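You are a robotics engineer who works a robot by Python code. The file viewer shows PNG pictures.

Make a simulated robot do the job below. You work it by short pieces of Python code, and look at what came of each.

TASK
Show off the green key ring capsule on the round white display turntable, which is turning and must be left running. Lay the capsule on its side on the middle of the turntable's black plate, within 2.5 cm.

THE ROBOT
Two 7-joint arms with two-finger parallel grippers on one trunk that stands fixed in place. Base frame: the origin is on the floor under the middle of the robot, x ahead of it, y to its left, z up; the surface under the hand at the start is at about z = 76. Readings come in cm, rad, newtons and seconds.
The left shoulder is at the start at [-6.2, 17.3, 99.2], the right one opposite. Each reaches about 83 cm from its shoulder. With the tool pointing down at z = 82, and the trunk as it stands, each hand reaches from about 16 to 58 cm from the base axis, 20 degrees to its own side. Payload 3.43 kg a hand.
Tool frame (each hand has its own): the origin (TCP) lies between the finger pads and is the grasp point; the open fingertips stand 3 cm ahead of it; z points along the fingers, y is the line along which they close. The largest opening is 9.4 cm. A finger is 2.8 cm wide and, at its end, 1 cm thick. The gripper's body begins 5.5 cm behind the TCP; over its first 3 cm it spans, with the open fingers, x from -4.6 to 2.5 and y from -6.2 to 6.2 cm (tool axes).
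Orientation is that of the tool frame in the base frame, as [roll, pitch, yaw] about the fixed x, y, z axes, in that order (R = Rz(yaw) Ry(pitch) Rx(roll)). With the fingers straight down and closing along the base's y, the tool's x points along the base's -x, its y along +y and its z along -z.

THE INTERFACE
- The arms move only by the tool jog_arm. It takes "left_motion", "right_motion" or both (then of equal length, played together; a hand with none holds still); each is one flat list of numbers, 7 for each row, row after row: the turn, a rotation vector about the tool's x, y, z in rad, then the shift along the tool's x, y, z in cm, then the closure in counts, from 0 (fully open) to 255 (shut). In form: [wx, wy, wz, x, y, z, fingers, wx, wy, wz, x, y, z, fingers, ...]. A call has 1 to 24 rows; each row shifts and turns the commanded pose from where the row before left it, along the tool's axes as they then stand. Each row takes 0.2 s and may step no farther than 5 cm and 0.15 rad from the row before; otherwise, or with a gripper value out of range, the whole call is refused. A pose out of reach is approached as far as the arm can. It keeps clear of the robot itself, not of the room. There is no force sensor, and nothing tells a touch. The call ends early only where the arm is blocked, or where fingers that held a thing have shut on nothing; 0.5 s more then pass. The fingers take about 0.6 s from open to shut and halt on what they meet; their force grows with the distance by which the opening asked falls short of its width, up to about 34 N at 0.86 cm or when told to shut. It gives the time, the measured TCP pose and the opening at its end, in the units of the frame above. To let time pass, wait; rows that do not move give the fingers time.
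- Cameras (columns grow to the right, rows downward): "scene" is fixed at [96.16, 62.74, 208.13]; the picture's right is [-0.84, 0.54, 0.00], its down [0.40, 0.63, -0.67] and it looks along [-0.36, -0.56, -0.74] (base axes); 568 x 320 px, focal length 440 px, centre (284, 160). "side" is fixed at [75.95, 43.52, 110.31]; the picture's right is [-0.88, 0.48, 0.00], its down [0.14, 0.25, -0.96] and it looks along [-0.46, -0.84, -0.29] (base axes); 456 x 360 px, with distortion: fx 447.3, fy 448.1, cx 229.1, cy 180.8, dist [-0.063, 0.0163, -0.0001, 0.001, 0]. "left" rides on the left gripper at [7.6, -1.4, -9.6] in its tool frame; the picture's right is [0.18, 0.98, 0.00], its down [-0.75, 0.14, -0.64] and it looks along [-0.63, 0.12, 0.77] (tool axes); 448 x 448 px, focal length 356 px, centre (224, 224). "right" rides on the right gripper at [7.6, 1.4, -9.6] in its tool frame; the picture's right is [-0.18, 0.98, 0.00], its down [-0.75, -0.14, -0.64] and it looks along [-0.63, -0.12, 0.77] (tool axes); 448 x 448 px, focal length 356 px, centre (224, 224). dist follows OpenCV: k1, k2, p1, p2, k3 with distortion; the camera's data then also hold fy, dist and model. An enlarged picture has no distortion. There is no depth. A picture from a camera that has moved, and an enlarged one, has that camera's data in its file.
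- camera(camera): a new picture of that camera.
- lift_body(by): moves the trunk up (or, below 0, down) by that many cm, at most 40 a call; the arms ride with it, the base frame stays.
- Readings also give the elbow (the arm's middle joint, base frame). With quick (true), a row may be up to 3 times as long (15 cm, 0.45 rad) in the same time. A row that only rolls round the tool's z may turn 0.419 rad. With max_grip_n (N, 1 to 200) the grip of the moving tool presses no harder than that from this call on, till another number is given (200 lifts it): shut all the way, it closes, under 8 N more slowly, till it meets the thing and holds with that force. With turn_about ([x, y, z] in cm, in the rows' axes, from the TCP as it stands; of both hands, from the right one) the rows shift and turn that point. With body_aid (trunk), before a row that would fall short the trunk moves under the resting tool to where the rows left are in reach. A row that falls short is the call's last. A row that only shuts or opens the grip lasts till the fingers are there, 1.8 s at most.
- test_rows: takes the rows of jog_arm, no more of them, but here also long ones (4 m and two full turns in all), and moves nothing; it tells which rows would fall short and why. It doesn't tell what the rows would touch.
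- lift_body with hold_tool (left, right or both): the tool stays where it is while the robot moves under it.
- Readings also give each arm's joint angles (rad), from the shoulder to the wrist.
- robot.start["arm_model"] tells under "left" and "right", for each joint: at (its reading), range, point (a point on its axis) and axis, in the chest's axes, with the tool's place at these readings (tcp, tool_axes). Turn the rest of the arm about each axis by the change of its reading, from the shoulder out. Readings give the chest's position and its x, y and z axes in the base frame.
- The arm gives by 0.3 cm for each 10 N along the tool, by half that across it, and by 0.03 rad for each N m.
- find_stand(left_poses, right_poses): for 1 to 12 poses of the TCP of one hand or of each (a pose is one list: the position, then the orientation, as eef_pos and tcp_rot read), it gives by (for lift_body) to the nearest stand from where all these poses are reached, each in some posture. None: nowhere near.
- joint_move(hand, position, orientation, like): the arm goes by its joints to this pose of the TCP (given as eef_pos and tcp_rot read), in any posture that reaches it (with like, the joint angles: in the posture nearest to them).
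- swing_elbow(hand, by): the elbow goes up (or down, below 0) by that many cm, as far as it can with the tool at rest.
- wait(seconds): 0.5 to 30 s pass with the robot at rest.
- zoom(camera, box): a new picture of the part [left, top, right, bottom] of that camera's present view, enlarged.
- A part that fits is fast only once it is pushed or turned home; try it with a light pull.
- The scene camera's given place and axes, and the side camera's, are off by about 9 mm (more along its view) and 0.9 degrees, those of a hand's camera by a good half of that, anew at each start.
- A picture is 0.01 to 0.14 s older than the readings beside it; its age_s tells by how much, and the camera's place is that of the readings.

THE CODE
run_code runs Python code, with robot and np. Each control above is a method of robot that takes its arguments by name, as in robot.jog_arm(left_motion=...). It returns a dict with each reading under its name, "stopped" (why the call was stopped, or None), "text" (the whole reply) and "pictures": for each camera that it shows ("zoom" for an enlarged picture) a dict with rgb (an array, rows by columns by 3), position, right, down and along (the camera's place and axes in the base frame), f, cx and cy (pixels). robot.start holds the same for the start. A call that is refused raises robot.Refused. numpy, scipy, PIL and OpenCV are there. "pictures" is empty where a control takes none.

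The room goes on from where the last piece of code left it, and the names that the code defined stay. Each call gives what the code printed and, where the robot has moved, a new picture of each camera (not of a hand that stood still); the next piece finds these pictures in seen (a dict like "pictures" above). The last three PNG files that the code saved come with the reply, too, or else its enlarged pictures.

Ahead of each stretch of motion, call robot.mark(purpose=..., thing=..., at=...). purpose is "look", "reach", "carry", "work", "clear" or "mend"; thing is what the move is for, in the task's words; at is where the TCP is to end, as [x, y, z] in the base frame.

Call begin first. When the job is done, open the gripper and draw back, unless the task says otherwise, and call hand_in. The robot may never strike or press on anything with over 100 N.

Request:
begin()

```text
The code runs in /workdir/runs/start0.
time_s: 0.0
left_eef_pos: [36.42, -1.35, 102.69]
left_tcp_rot: [-3.141, 0.0, 3.141]
left_finger_gap: 9.38
left_joint angles: [-0.586, 0.476, 0.061, 1.386, -0.407, 1.384, 0.714]
left_elbow: [12.76, 17.15, 125.75]
right_eef_pos: [31.5, -33.13, 101.4]
right_tcp_rot: [3.141, -0.001, -3.141]
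right_finger_gap: 9.39
right_joint angles: [0.283, 0.019, 0.131, 1.681, -0.339, 1.246, -0.101]
right_elbow: [2.19, -29.27, 128.29]
trunk travel left (down, up): [-27.0, 6.6]
chest position: [-9.12, 0.02, 99.67]
chest axes: [[0.9885, 0.0002, -0.1511], [-0.0002, 1.0, 0.0], [0.1511, 0.0, 0.9885]]
at 0 s; pictures: scene, right, left, side
```

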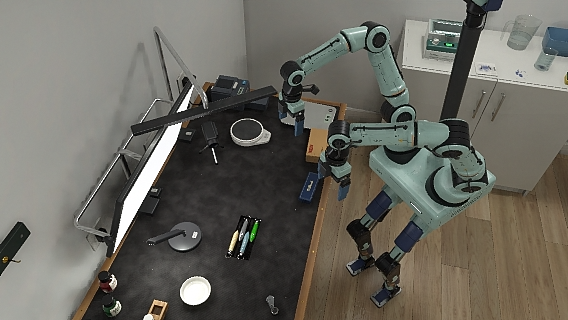

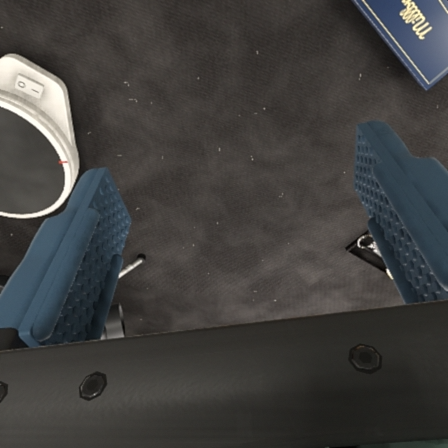

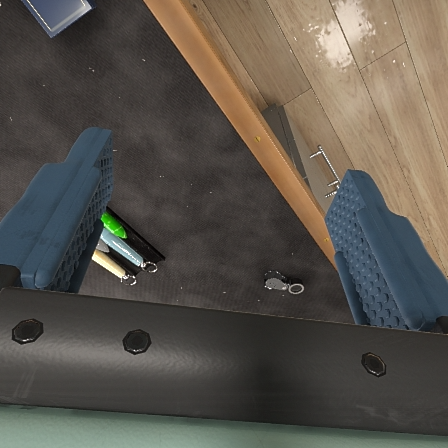

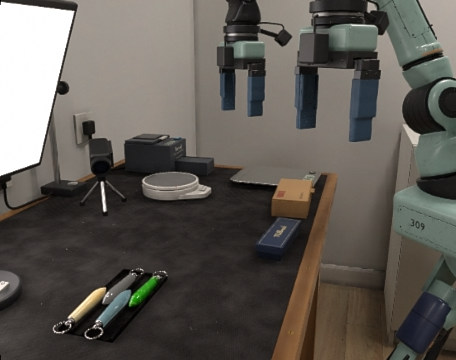

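```python
from PIL import Image
print(robot.start.keys())
for k,v in robot.start['pictures'].items():
    print(k,{a:b for a,b in v.items() if a!='rgb'})
z1=robot.zoom(camera='scene',box=[205,205,285,265])
z2=robot.zoom(camera='side',box=[40,250,180,350])
z3=robot.zoom(camera='scene',box=[190,80,350,170])
for z in (z1,z2,z3):
    print({a:b for a,b in z['pictures']['zoom'].items() if a!='rgb'}, z['pictures']['zoom']['rgb'].shape)
```

```text
dict_keys(['stopped', 'text', 'time_s', 'left_eef_pos', 'left_tcp_rot', 'left_finger_gap', 'left_joint angles', 'left_elbow', 'right_eef_pos', 'right_tcp_rot', 'right_finger_gap', 'right_joint angles', 'right_elbow', 'trunk travel left (down, up)', 'chest position', 'chest axes', 'pictures', 'arm_model'])
scene {'position': array([ 96.16,  62.74, 208.13]), 'right': array([-0.8397,  0.5431,  0.    ]), 'down': array([ 0.4043,  0.6251, -0.6677]), 'along': array([-0.3626, -0.5606, -0.7444]), 'f': 439.6, 'cx': 284.0, 'cy': 160.0, 'age_s': 0.034}
right {'position': array([ 23.69, -31.76, 110.84]), 'right': array([1.823e-01, 9.833e-01, 6.000e-04]), 'down': array([ 0.754 , -0.1402,  0.6416]), 'along': array([ 0.631 , -0.1165, -0.767 ]), 'f': 356.4, 'cx': 224.0, 'cy': 224.0, 'age_s': 0.05}
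left {'position': array([ 28.71,  -2.91, 112.38]), 'right': array([-1.834e-01,  9.831e-01,  3.000e-04]), 'down': array([0.7532, 0.1403, 0.6426]), 'along': array([ 0.6316,  0.1181, -0.7662]), 'f': 356.4, 'cx': 224.0, 'cy': 224.0, 'age_s': 0.03}
side {'position': array([ 75.95,  43.52, 110.31]), 'right': array([-0.8766,  0.4812,  0.    ]), 'down': array([ 0.1386,  0.2525, -0.9576]), 'along': array([-0.4608, -0.8394, -0.2881]), 'f': 447.3, 'cx': 229.1, 'cy': 180.8, 'fy': 448.1, 'dist': array([-0.063 ,  0.0163, -0.0001,  0.001 ,  0.    ]), 'model': 'radial', 'age_s': 0.043}
{'position': array([ 96.16,  62.74, 208.13]), 'right': array([-0.8397,  0.5431,  0.    ]), 'down': array([ 0.4043,  0.6251, -0.6677]), 'along': array([-0.3626, -0.5606, -0.7444]), 'f': 2344.5, 'cx': 492.0, 'cy': -240.0, 'age_s': 0.043} (320, 568, 3)
{'position': array([ 75.95,  43.52, 110.31]), 'right': array([-0.8766,  0.4812,  0.    ]), 'down': array([ 0.1386,  0.2525, -0.9576]), 'along': array([-0.4608, -0.8394, -0.2881]), 'f': 1417.2, 'cx': 611.8, 'cy': -203.1, 'age_s': 0.036} (360, 456, 3)
{'position': array([ 96.16,  62.74, 208.13]), 'right': array([-0.8397,  0.5431,  0.    ]), 'down': array([ 0.4043,  0.6251, -0.6677]), 'along': array([-0.3626, -0.5606, -0.7444]), 'f': 1560.6, 'cx': 333.7, 'cy': 284.2, 'age_s': 0.021} (320, 568, 3)
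at 3 s; pictures: 002_zoom.png, 003_zoom.png, 004_zoom.png
```

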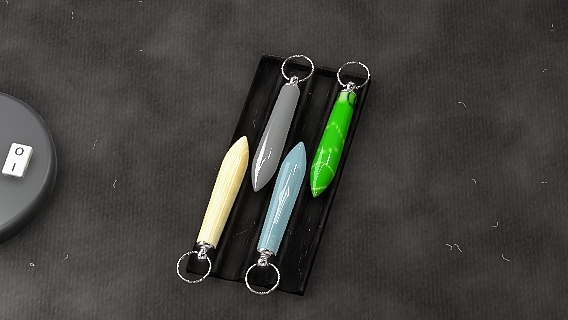

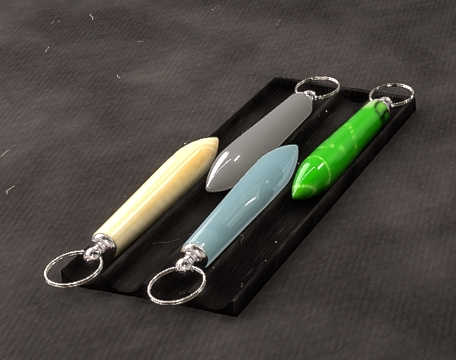

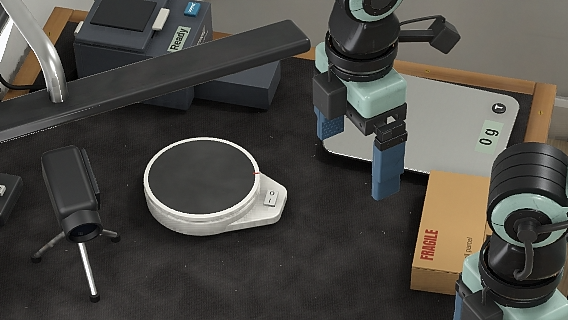

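```python
import cv2
def save(p,name,s=2):
    im=Image.fromarray(p['rgb']); im=im.resize((int(im.width*s),int(im.height*s)),Image.LANCZOS); im.save(name)
def Z(cam,box,name=None,s=2):
    p=robot.zoom(camera=cam,box=box)['pictures']['zoom']
    if name: save(p,name,s)
    return p
def ray(p,u,v):
    x=(u-p['cx'])/p['f']; y=(v-p['cy'])/p.get('fy',p['f'])
    if 'dist' in p:
        K=np.array([[p['f'],0,p['cx']],[0,p['fy'],p['cy']],[0,0,1]])
        x,y=cv2.undistortPoints(np.array([[[u,v]]],float),K,np.array(p['dist'],float))[0,0]
    d=np.array(p['along'])+x*np.array(p['right'])+y*np.array(p['down'])
    return np.array(p['position'],float),d/np.linalg.norm(d)
def onz(p,u,v,z):
    o,d=ray(p,u,v); return o+d*(z-o[2])/d[2]
def tri(*obs):
    A=np.zeros((3,3));b=np.zeros(3);rs=[]
    for p,u,v in obs:
        o,d=ray(p,u,v);M=np.eye(3)-np.outer(d,d);A+=M;b+=M@o;rs.append((o,d))
    X=np.linalg.solve(A,b)
    return X,[float(np.linalg.norm(np.cross(X-o,d))) for o,d in rs]
def proj(p,X):
    d=np.array(X,float)-p['position']
    z=d@p['along']
    return np.array([p['cx']+p['f']*(d@p['right'])/z,p['cy']+p.get('fy',p['f'])*(d@p['down'])/z]).T
np.set_printoptions(precision=3,suppress=True)
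S=robot.start['pictures']
save(S['scene'],'a.png',2.5)
tt_side=Z('side',[130,150,230,220],'b.png')
tt_scene=Z('scene',[210,105,305,158],'c.png')
```

```text
at 6 s; pictures: a.png, b.png, c.png
```

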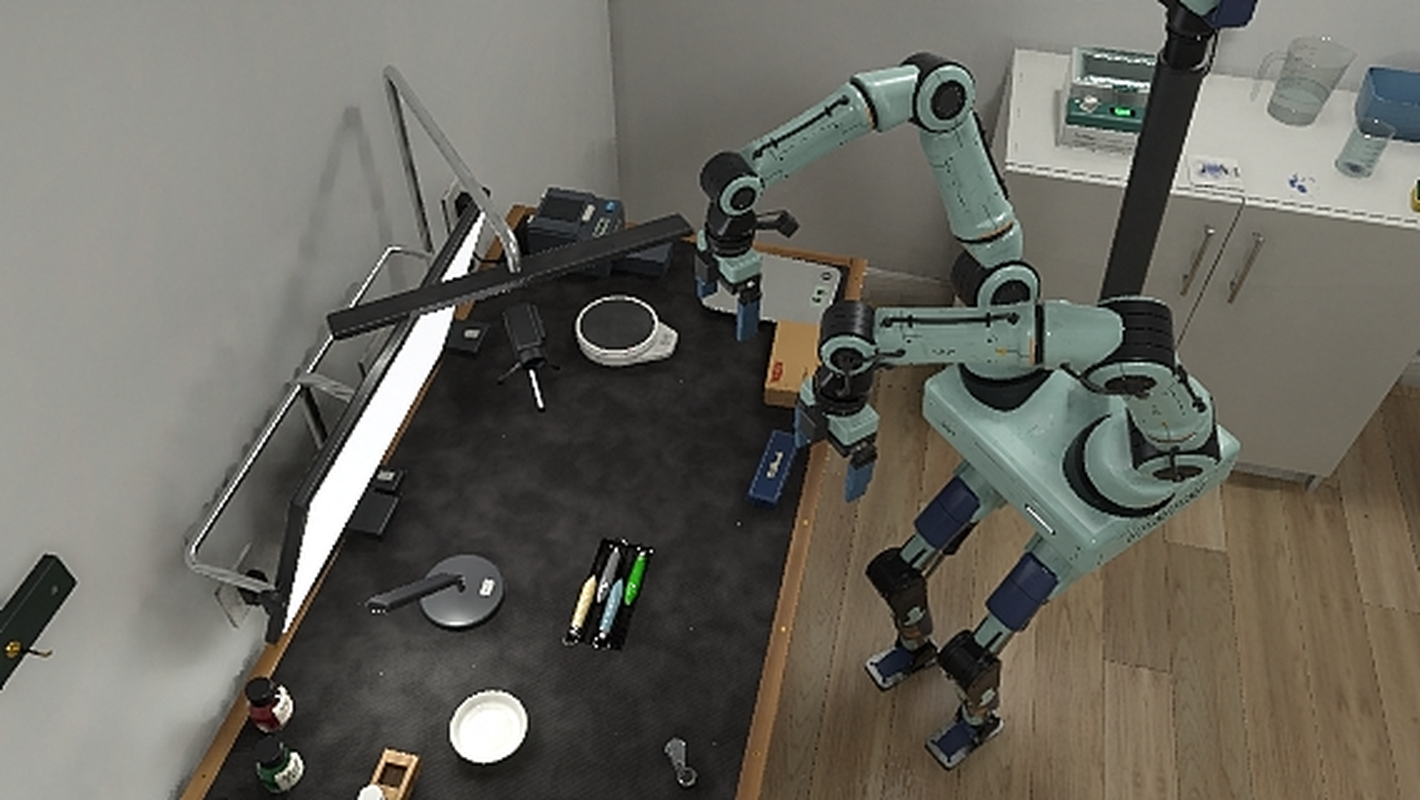

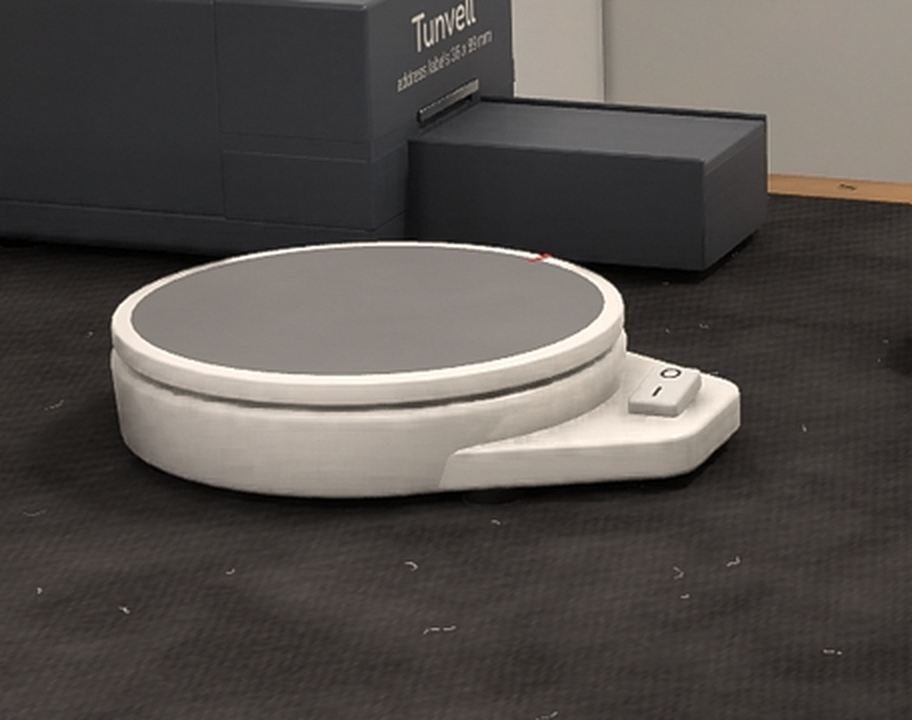

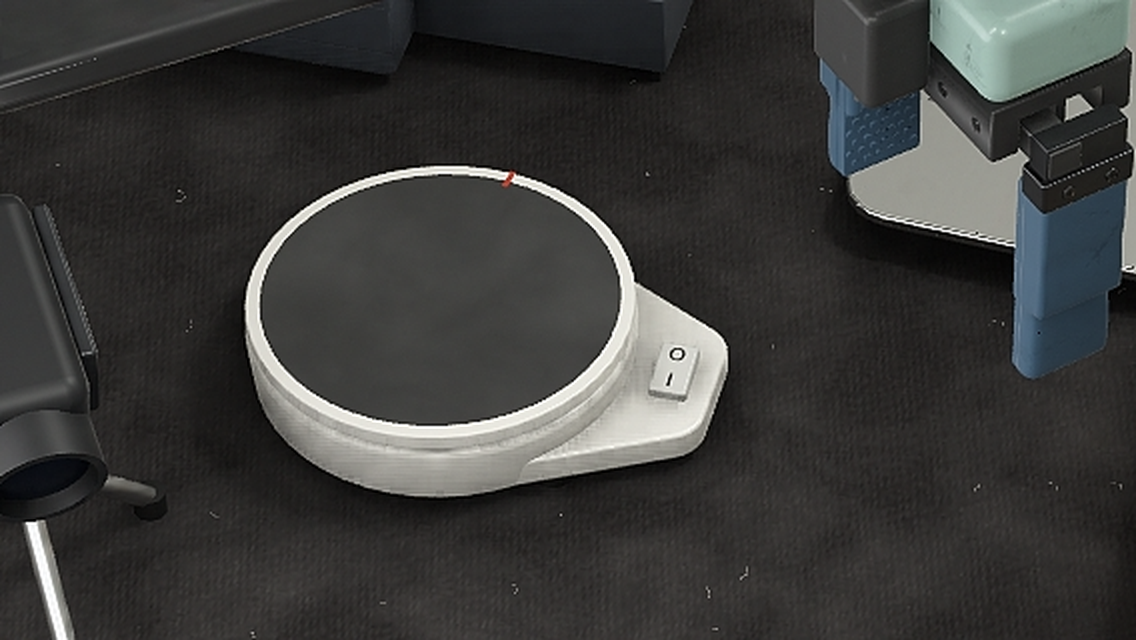

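```python
P1=z1['pictures']['zoom'];P2=z2['pictures']['zoom']
print('green tip',tri((P1,315,197),(P2,293,198)))
print('green butt',tri((P1,348,93),(P2,380,104)))
print('green ring',tri((P1,353,75),(P2,392,95)))
print('blue tip',tri((P1,303,141),(P2,297,146)))
print('blue butt',tri((P1,266,251),(P2,195,252)))
print('blue ring',tri((P1,262,278),(P2,177,285)))
print('yel ring',tri((P1,194,266),(P2,73,269)))
print('grey ring',tri((P1,297,68),(P2,318,86)))
print('tray corner',tri((P1,303,295),(P2,237,316)))
print('plate c',tri((tt_scene,441/2,298/2),(tt_side,368/2,308/2)))
print('switch O',tri((tt_scene,677/2,354/2),(tt_side,670/2,373/2)), tri((tt_scene,677/2,354/2),(tt_side,670/2,373/2),(S['right'],22,85)))
lz=Z('left',[70,190,190,310],'a.png')
rz=Z('right',[0,40,190,230],'b.png')
rz2=Z('right',[325,210,415,300],'c.png')
```

```text
green tip (array([ 61.894, -11.462,  75.222]), [0.023971420113089784, 0.0239714201130985])
green butt (array([ 55.943, -17.051,  75.539]), [0.1492158511705467, 0.14921585117053932])
green ring (array([ 54.815, -18.384,  75.11 ]), [0.12112345541648707, 0.12112345541651297])
blue tip (array([ 60.454, -15.572,  75.286]), [0.006444821281505755, 0.00644482128149015])
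blue butt (array([66.528, -9.835, 74.998]), [0.02555015910634927, 0.025550159106350123])
blue ring (array([67.605, -8.476, 74.618]), [0.01975331431177231, 0.019753314311757756])
yel ring (array([ 71.018, -11.495,  74.754]), [0.16626850653272235, 0.16626850653274752])
grey ring (array([ 57.818, -20.892,  75.225]), [0.0652788975193176, 0.06527889751931258])
tray corner (array([65.788, -6.421, 73.81 ]), [0.01844476632486432, 0.0184447663248544])
plate c (array([ 36.892, -58.1  ,  78.262]), [0.17064766017577682, 0.1706476601757718])
switch O (array([ 30.592, -52.246,  77.01 ]), [0.047347388530213724, 0.04734738853020835]) (array([ 31.012, -51.808,  77.453]), [0.2213847907784148, 0.294344891425837, 0.3839664947853709])
at 10 s; pictures: a.png, b.png, c.png
```

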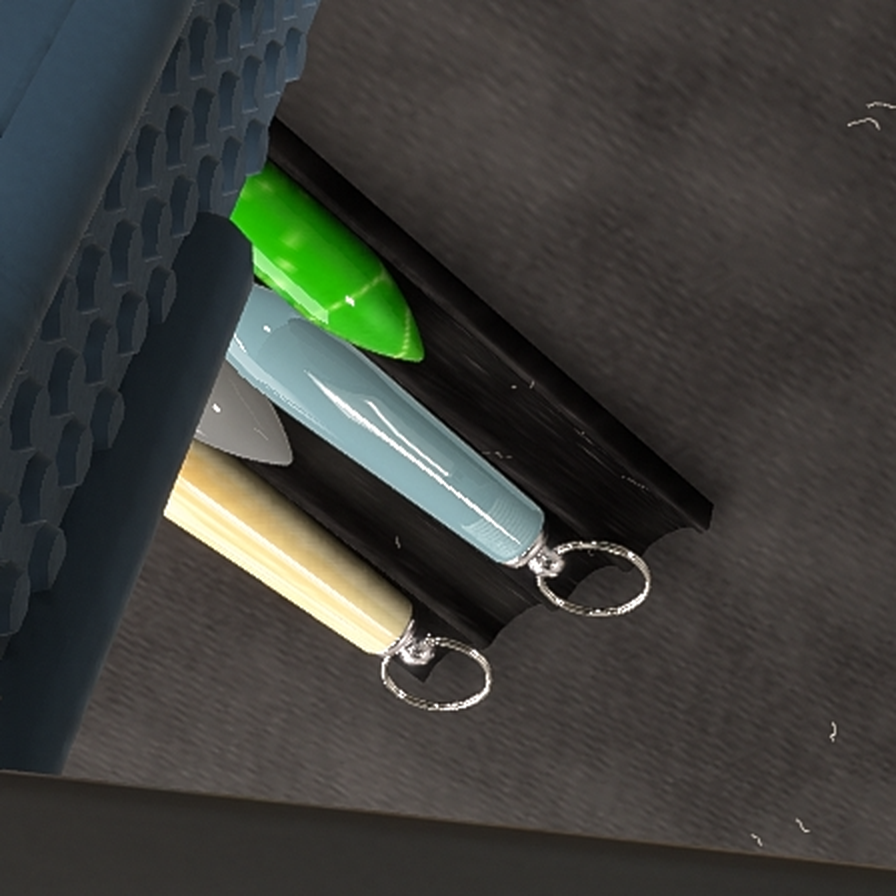

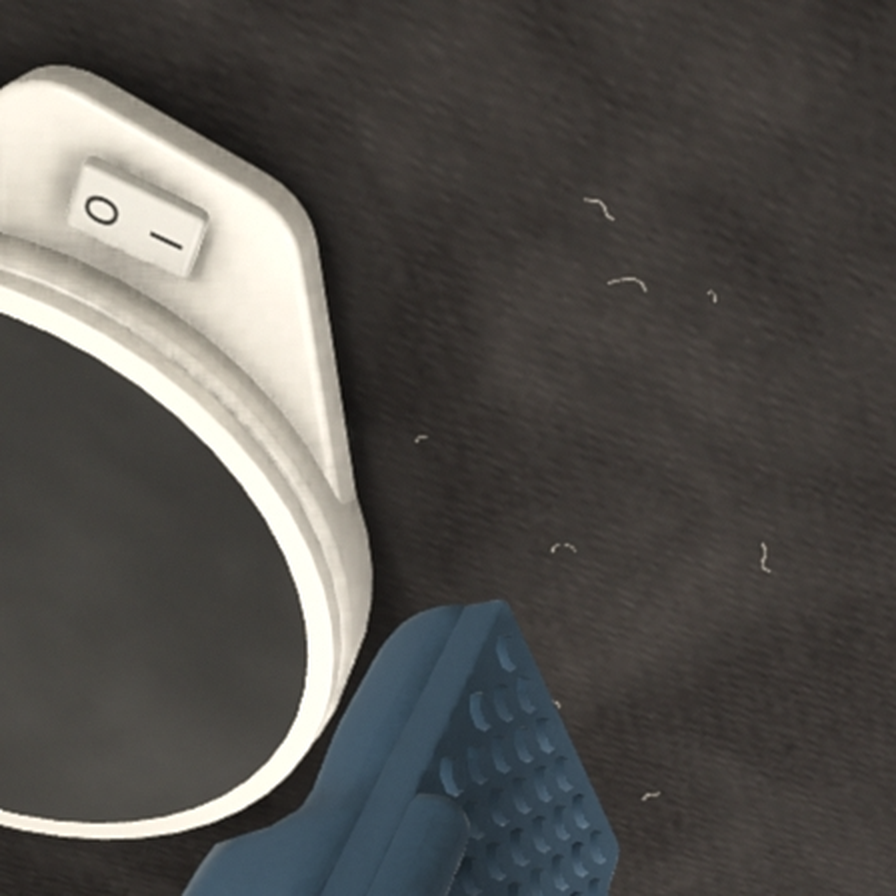

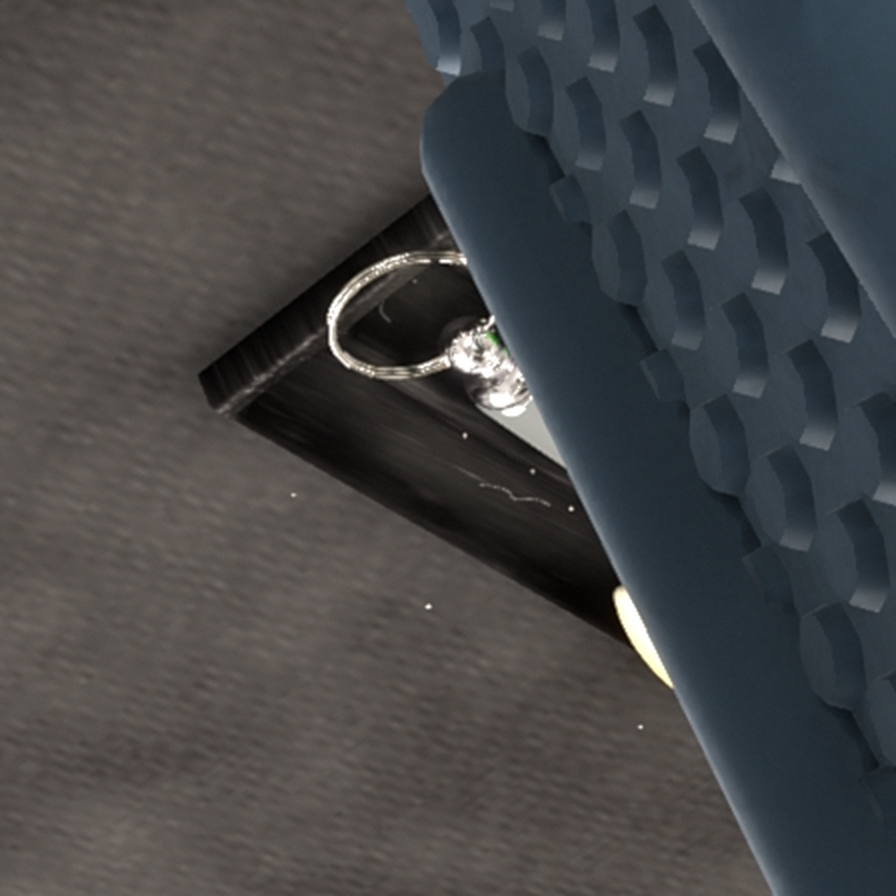

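```python
from scipy.spatial.transform import Rotation as Rot
def Rdown(yaw):  # yaw 0: as at the start
    return Rot.from_euler('z',yaw)*Rot.from_euler('xyz',[np.pi,0,np.pi])
def pose(p,R): return list(map(float,p))+list(map(float,R.as_euler('xyz')))
for yaw2 in (43,0,-30):
    r=robot.find_stand(right_poses=[pose([57.5,-15,80],Rdown(np.radians(43))),pose([57.5,-15,92],Rdown(np.radians(43))),pose([37.5,-57.5,92],Rdown(np.radians(yaw2))),pose([37.5,-57.5,83],Rdown(np.radians(yaw2)))])
    print(r['text'])
print(robot.start['arm_model']['right'])
for zz in (100,110,120,130,140):
    print(zz,onz(S['scene'],275,90,zz),onz(S['scene'],132,130,zz),onz(S['scene'],206,108,zz))
lampz=Z('scene',[90,10,300,150],'a.png')
tr_side=Z('side',[100,258,176,318],'b.png')
tr_scene=Z('scene',[197,210,292,264],'c.png')
```

```text
by: None
by: None
by: None
{'at': [0.28205, 0.0199, 0.13073, 1.6811, -0.33842, 1.24599, -0.1014], 'range': [[-2.25147, 2.25147], [-1.46608, 2.05949], [-2.56563, 2.56563], [0.03491, 2.56563], [-2.86234, 2.86234], [-2.00713, 2.00713], [-3.00197, 3.00197]], 'point': [[3.0, -11.92, -14.85], [3.0, -17.34, 0.0], [3.18, -20.71, 9.07], [7.12, -29.04, 29.97], [16.91, -31.23, 31.6], [36.75, -33.17, 28.1], [37.81, -33.17, 21.18]], 'axis': [[0.0, 0.3429, -0.9394], [0.2783, 0.9023, 0.3294], [0.0191, -0.348, 0.9373], [0.1508, 0.9277, 0.3414], [0.9803, -0.0957, -0.1729], [0.0998, 0.9949, 0.0153], [0.1512, 0.0, -0.9885]], 'slides': [False, False, False, False, False, False, False], 'tcp': [39.85, -33.17, 7.84], 'tool_axes': [[-0.9885, -0.0002, -0.1512], [-0.0002, 1.0, 0.0], [0.1512, 0.0, -0.9885]]}
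100 [ 26.717 -51.013 100.   ] [ 80.71  -59.658 100.   ] [ 53.677 -56.032 100.   ]
110 [ 33.139 -40.493 110.   ] [ 82.139 -48.338 110.   ] [ 57.606 -45.048 110.   ]
120 [ 39.561 -29.973 120.   ] [ 83.568 -37.019 120.   ] [ 61.535 -34.064 120.   ]
130 [ 45.983 -19.453 130.   ] [ 84.997 -25.699 130.   ] [ 65.464 -23.079 130.   ]
140 [ 52.405  -8.933 140.   ] [ 86.426 -14.38  140.   ] [ 69.393 -12.095 140.   ]
at 15 s; pictures: scene, side, a.png, b.png, c.png
```

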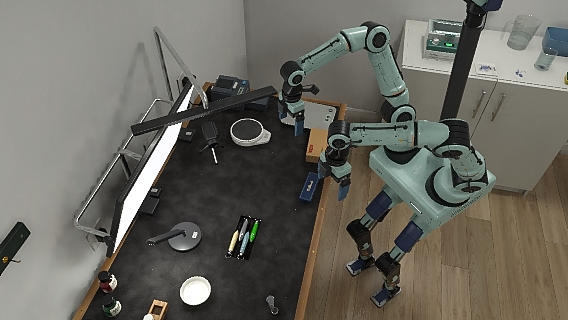

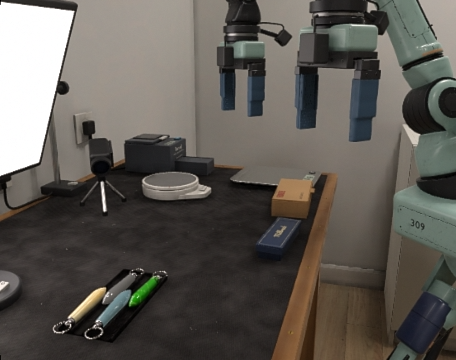

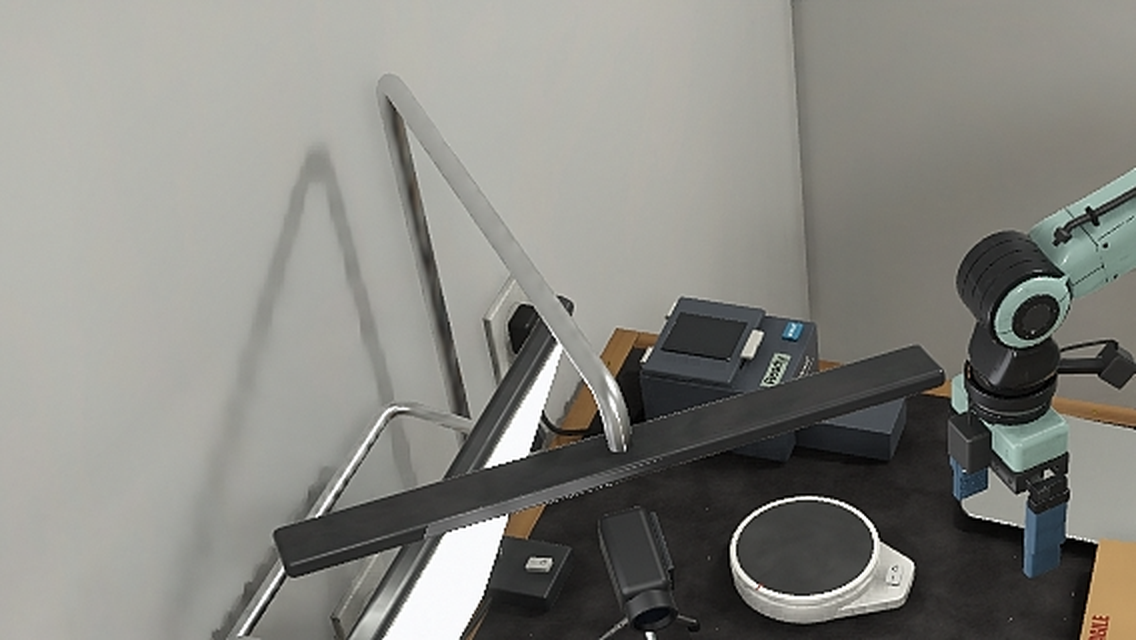

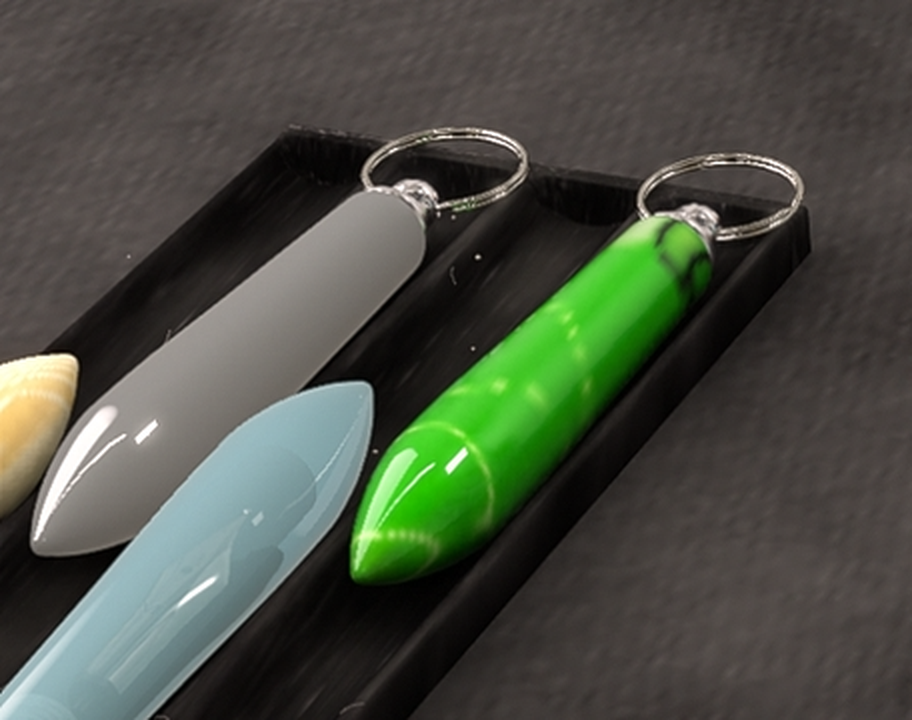

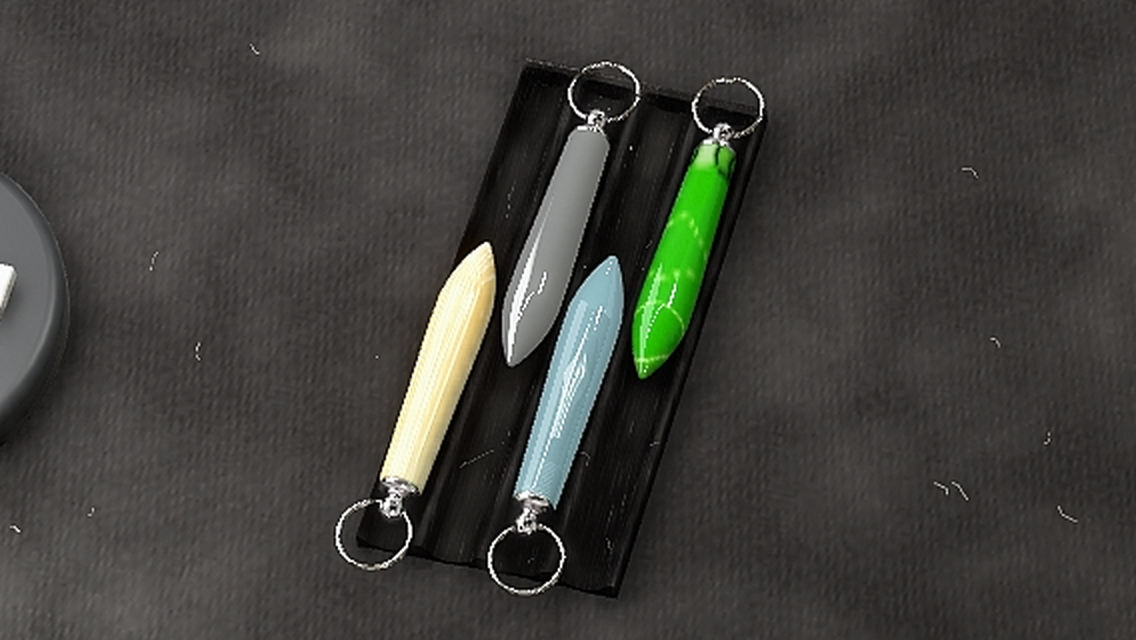

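```python
def Rg(yaw,lean=0):  # lean: fingers point outward (along the yaw direction) by that many degrees
    return Rot.from_euler('z',np.radians(yaw))*Rot.from_euler('y',-np.radians(lean))*Rot.from_euler('xyz',[np.pi,0,np.pi])
print(Rg(43,20).as_matrix())
for nm,p,y,l in [('g',[57.5,-15,79],43,0),('g',[57.5,-15,86],43,0),('g',[57,-15.5,79],43,15),('g',[57,-15.5,86],43,15),('g',[56.5,-16,79],43,25),('t',[37.5,-57.5,83],0,0),('t',[37.5,-57.5,90],0,0),('t',[36.5,-56.5,83],-30,15)]:
    r=robot.find_stand(right_poses=[pose(p,Rg(y,l))]); print(nm,p,y,l,r['text'])
```

```text
[[-0.687 -0.682  0.25 ]
 [-0.641  0.731  0.233]
 [-0.342  0.    -0.94 ]]
g [57.5, -15, 79] 43 0 by: None
g [57.5, -15, 86] 43 0 by: None
g [57, -15.5, 79] 43 15 by: None
g [57, -15.5, 86] 43 15 by: None
g [56.5, -16, 79] 43 25 by: 0.0
t [37.5, -57.5, 83] 0 0 by: None
t [37.5, -57.5, 90] 0 0 by: None
t [36.5, -56.5, 83] -30 15 by: 0.0
at 19 s; pictures: scene, side
```

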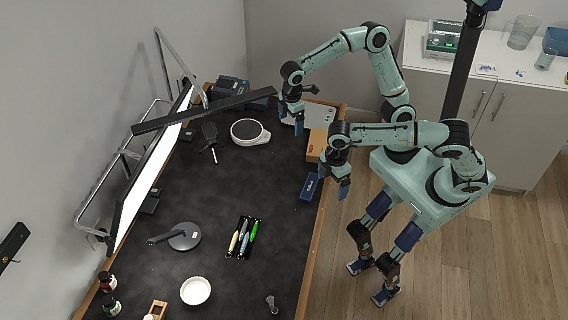

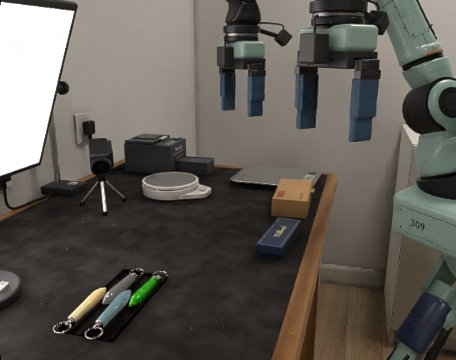

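```python
def cur(r,h='right'):
    return np.array(r[h+'_eef_pos'],float),Rot.from_euler('xyz',r[h+'_tcp_rot'])
def rows_from(p,R,way):
    out=[]
    for q,Q,g in way:
        w=(R.inv()*Q).as_rotvec(); d=R.inv().apply(np.array(q,float)-p)
        out+= [*map(float,w),*map(float,d),float(g)]
        p,R=np.array(q,float),Q
    return out
p0,R0=cur(robot.start)
am=robot.start['arm_model']['right']
pts=np.array(am['point']);axs=np.array(am['axis'])
def fk(q,rd=robot.start):
    R=np.eye(3);t=np.zeros(3);P=[]
    for i in range(7):
        P.append(R@pts[i]+t)
        Ri=Rot.from_rotvec(axs[i]/np.linalg.norm(axs[i])*(q[i]-am['at'][i])).as_matrix()
        t=R@(pts[i]-Ri@pts[i])+t;R=R@Ri
    C=np.array(rd['chest axes']).T;c=np.array(rd['chest position'])
    return C@(R@np.array(am['tcp'])+t)+c, C@R@np.array(am['tool_axes']).T, np.array(P)@C.T+c
print(fk(robot.start['right_joint angles']))
for e in (0.035,0.2,0.3,0.4,0.5,0.6,0.7,0.8,0.9,1.0):
    q=list(am['at']);q[3]=e;P=fk(q)[2];print(e,np.linalg.norm(P[5]-P[1]))
for l in (5,10,15,20):
    Q=Rg(43,l); tip=np.array([58,-14.5,76.3]); q=tip-3*Q.apply([0,0,1])
    r=robot.test_rows(right_motion=rows_from(p0,R0,[(q-8*Q.apply([0,0,1]),Q,170),(q,Q,170),(q+[0,0,6],Q,170)]))
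    print(l,np.linalg.norm(q-20.5*Q.apply([0,0,1])-[-6.2,-17.3,99.2]),r['text'])
```

```text
(array([ 31.449, -33.187, 101.429]), array([[-1.   ,  0.001,  0.001],
       [ 0.001,  1.   , -0.001],
       [-0.001, -0.001, -1.   ]]), array([[ -8.396, -11.899,  84.537],
       [ -6.151, -17.319,  99.217],
       [ -4.61 , -20.687, 108.157],
       [  2.425, -29.015, 128.229],
       [ 12.347, -31.212, 128.369],
       [ 31.433, -33.168, 121.925],
       [ 31.44 , -33.175, 114.924]]))
0.035 62.119516167168676
0.2 62.40382864983733
0.3 62.36986436647623
0.4 62.18024731143901
0.5 61.83545371193602
0.6 61.33634963768033
0.7 60.68418895018288
0.8 59.8806103423805
0.9 58.927633486604016
1.0 57.82765431601931
5 62.71984695757015 right hand would fall short: row 1, 3 (row 1: the arm is stretched; short by 0.5 cm and 0.017 rad; the last pose is in reach with the trunk moved by 5.0 cm; with body_aid the robot looks for a place from which the rows are in reach)
10 61.21602599568497 every row is in reach
15 59.76726824312265 every row is in reach
20 58.389097426511015 every row is in reach
at 23 s; pictures: scene, side
```

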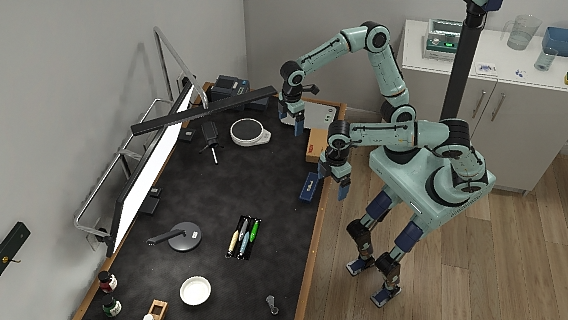

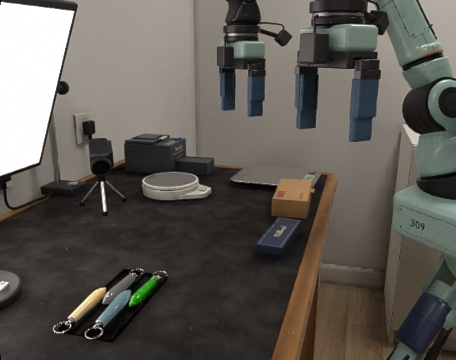

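```python
print('lamp switch',tri((lampz,539/2,564/2),(S['side'],72,183)))
# post: vertical line
for z in range(80,160,10):
    print(z,onz(lampz,463/2,410/2,z),onz(lampz,390/2,85/2,z),onz(lampz,620/2,410/2,z),onz(lampz,618/2,450/2,z))
print([onz(S['side'],57,182,z) for z in (76,77,78)])
fs=Z('side',[205,50,285,125],'a.png')
fs2=Z('side',[285,60,390,150],'b.png')
R0img=Z('right',[0,0,448,448],'c.png')
```

```text
lamp switch (array([ 58.588, -70.271,  77.356]), [0.49752525380883356, 0.49752525380884843])
80 [ 56.071 -91.288  80.   ] [  39.921 -150.236   80.   ] [ 43.194 -82.96   80.   ] [ 45.96  -77.763  80.   ]
90 [ 59.2   -79.267  90.   ] [  44.31  -133.614   90.   ] [ 47.328 -71.589  90.   ] [ 49.878 -66.798  90.   ]
100 [ 62.329 -67.246 100.   ] [  48.699 -116.992  100.   ] [ 51.462 -60.217 100.   ] [ 53.796 -55.832 100.   ]
110 [ 65.458 -55.225 110.   ] [  53.089 -100.37   110.   ] [ 55.596 -48.846 110.   ] [ 57.714 -44.866 110.   ]
120 [ 68.586 -43.203 120.   ] [ 57.478 -83.748 120.   ] [ 59.729 -37.475 120.   ] [ 61.632 -33.9   120.   ]
130 [ 71.715 -31.182 130.   ] [ 61.867 -67.126 130.   ] [ 63.863 -26.104 130.   ] [ 65.55  -22.935 130.   ]
140 [ 74.844 -19.161 140.   ] [ 66.256 -50.505 140.   ] [ 67.997 -14.732 140.   ] [ 69.467 -11.969 140.   ]
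150 [ 77.973  -7.14  150.   ] [ 70.645 -33.883 150.   ] [ 72.131  -3.361 150.   ] [ 73.385  -1.003 150.   ]
[array([ 61.831, -77.547,  76.   ]), array([ 62.242, -74.018,  77.   ]), array([ 62.654, -70.49 ,  78.   ])]
at 26 s; pictures: a.png, b.png, c.png
```

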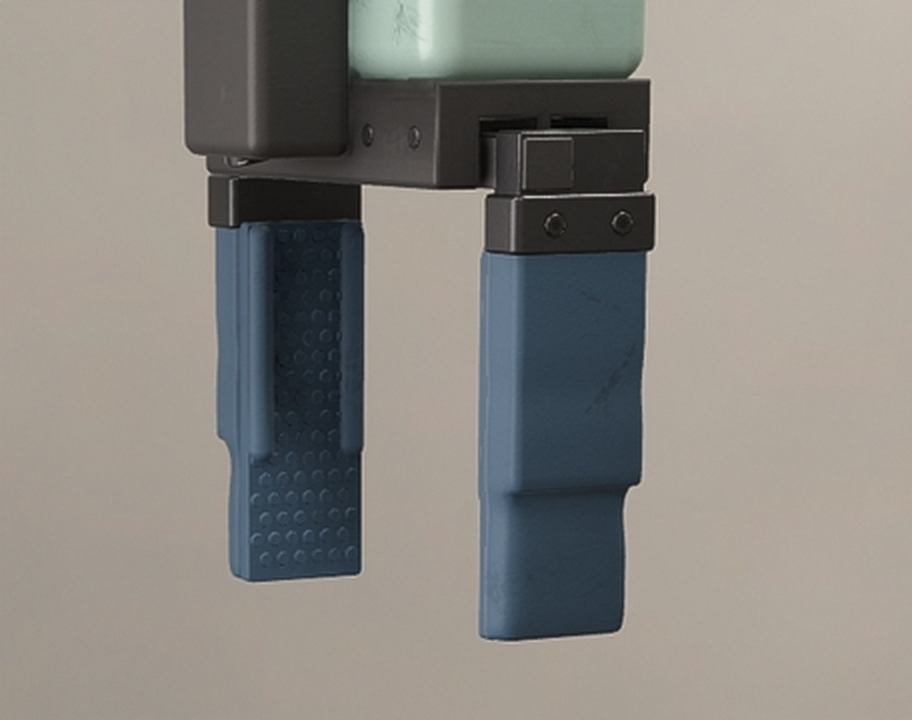

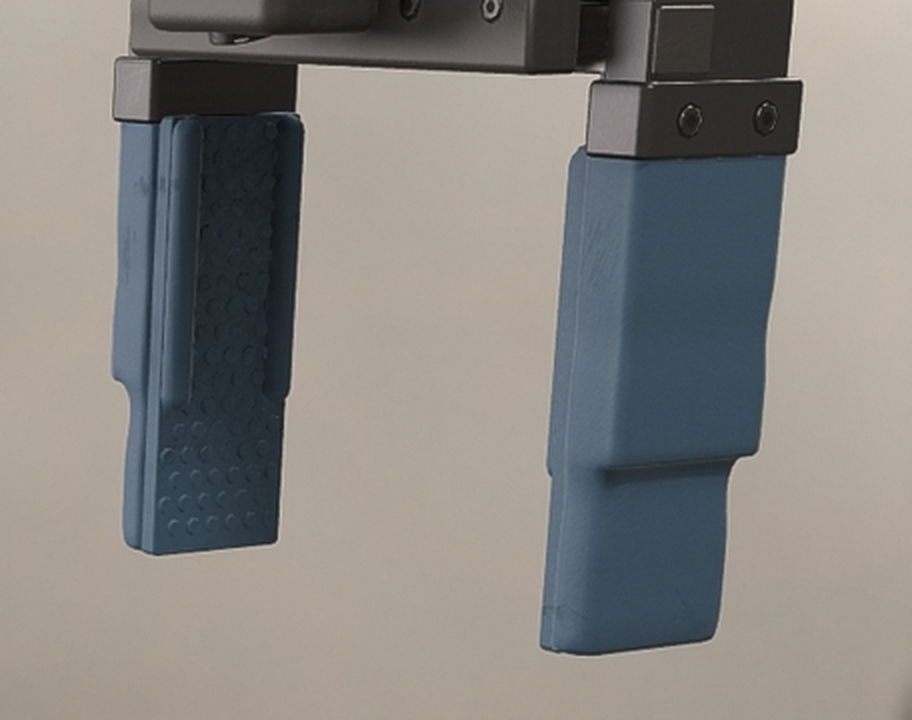

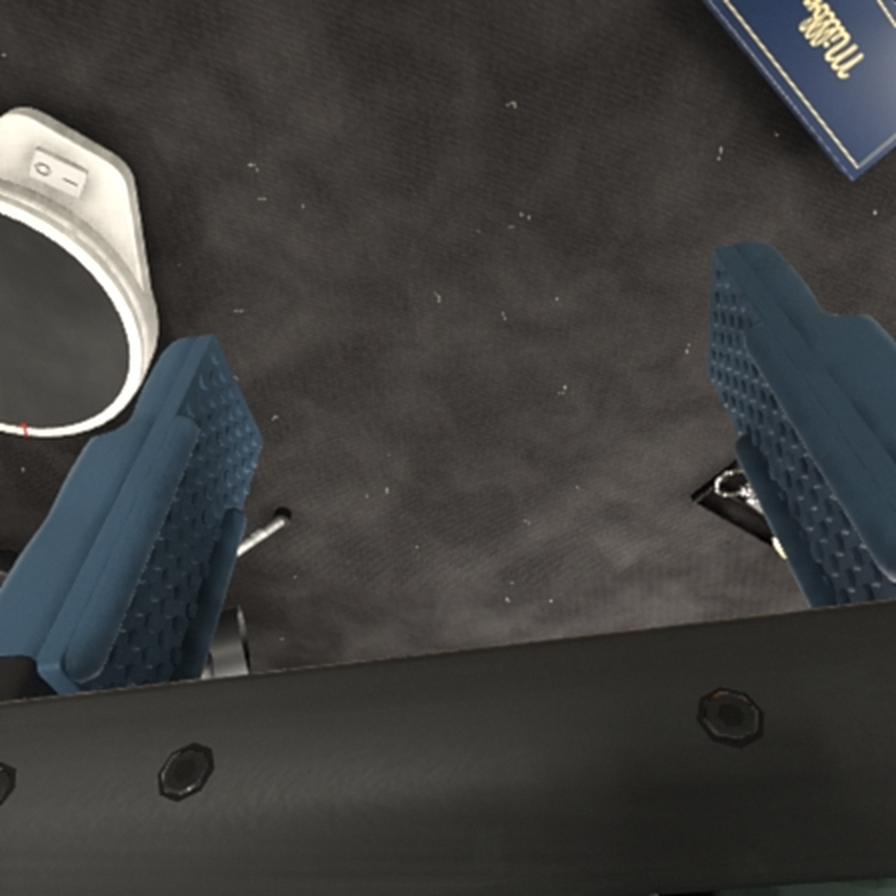

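```python
fr1=Z('right',[70,155,160,245],'a.png')
fr2=Z('right',[325,110,415,200],'b.png')
L0img=Z('left',[0,0,448,448],'c.png')
for sx in (1,-1):
    for sy,P in ((-1,fr1),(1,fr2)):
        print(sx,sy,2*proj(P,p0+R0.apply([1.3*sx,4.695*sy,3])))
for h in ('right','left'):
    p,R=cur(robot.start,h);P=S[h]
    print(R.inv().apply(P['position']-p),R.inv().apply(P['right']),R.inv().apply(P['down']),R.inv().apply(P['along']))
```

```text
1 -1 [354.883 139.289]
1 1 [188.143 189.069]
-1 -1 [581.324 629.662]
-1 1 [169.909 759.614]
[ 7.819  1.38  -9.431] [-0.183  0.983 -0.   ] [-0.753 -0.14  -0.642] [-0.632 -0.117  0.766]
[ 7.709 -1.57  -9.689] [ 0.184  0.983 -0.001] [-0.753  0.14  -0.643] [-0.632  0.119  0.766]
at 29 s; pictures: a.png, b.png, c.png
```

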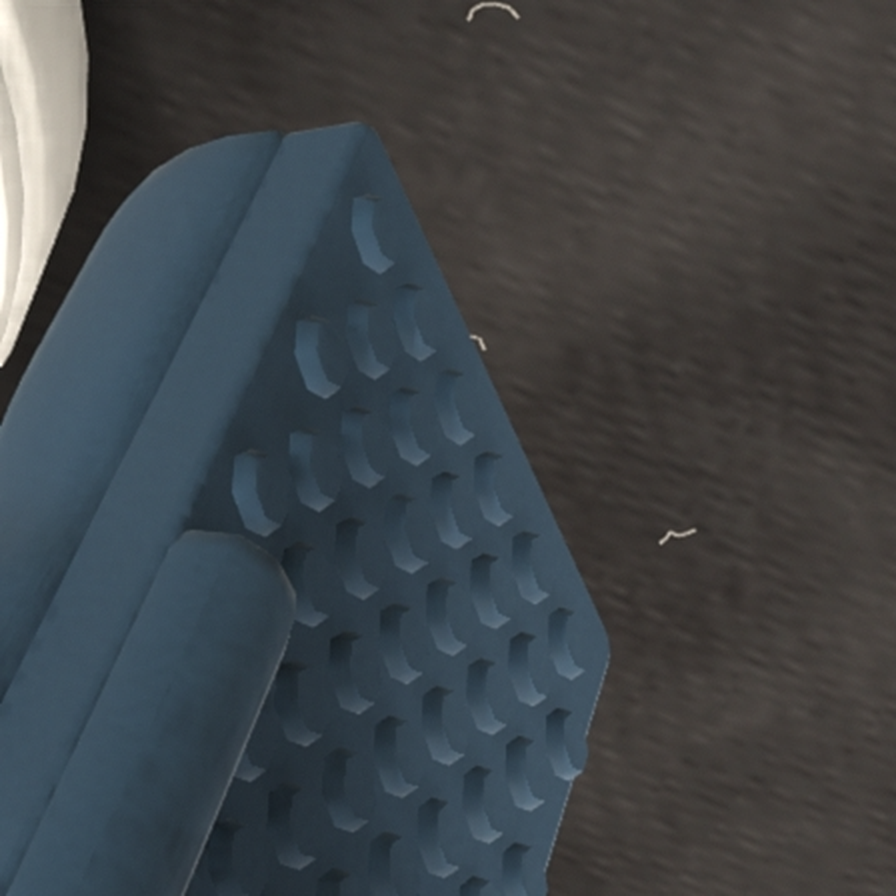

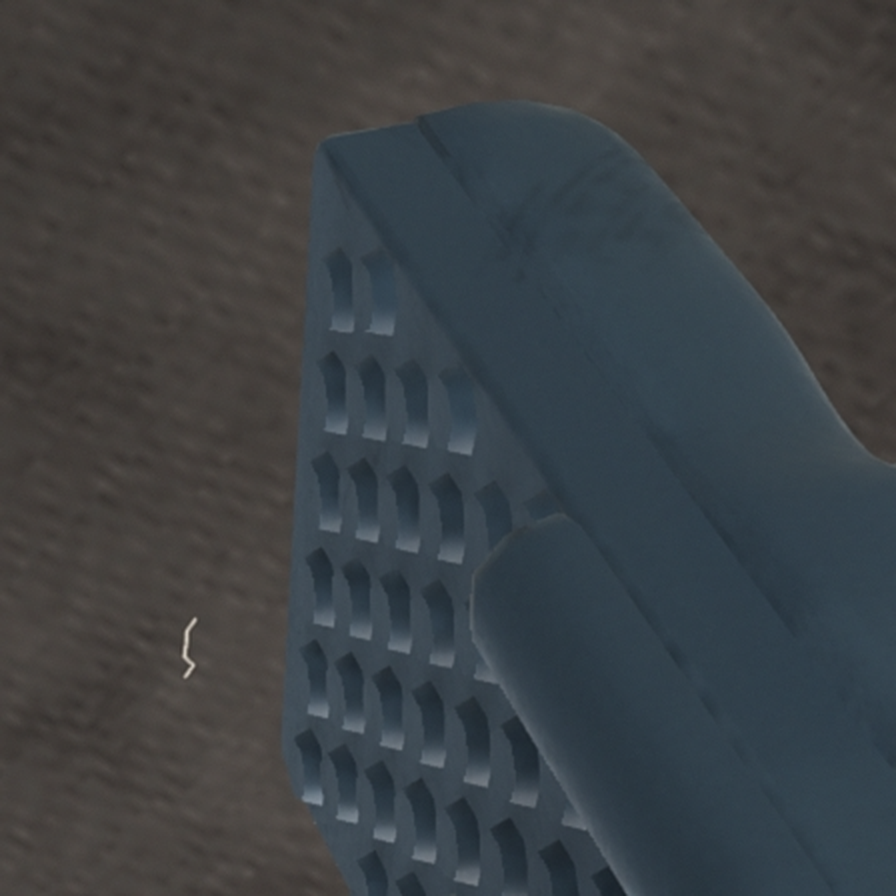

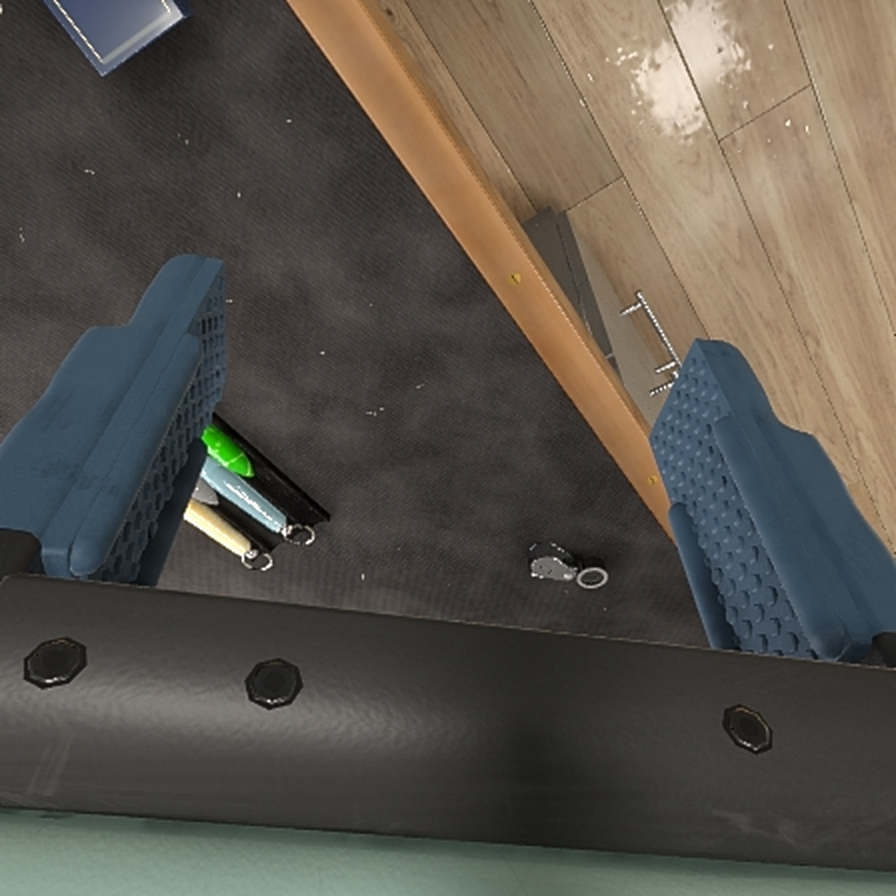

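```python
mid_scene=Z('scene',[205,140,335,213],'a.png')
mid_side=Z('side',[140,185,310,319],'b.png')
f_scene=Z('scene',[235,110,405,205],'c.png')
```

```text
at 32 s; pictures: a.png, b.png, c.png
```

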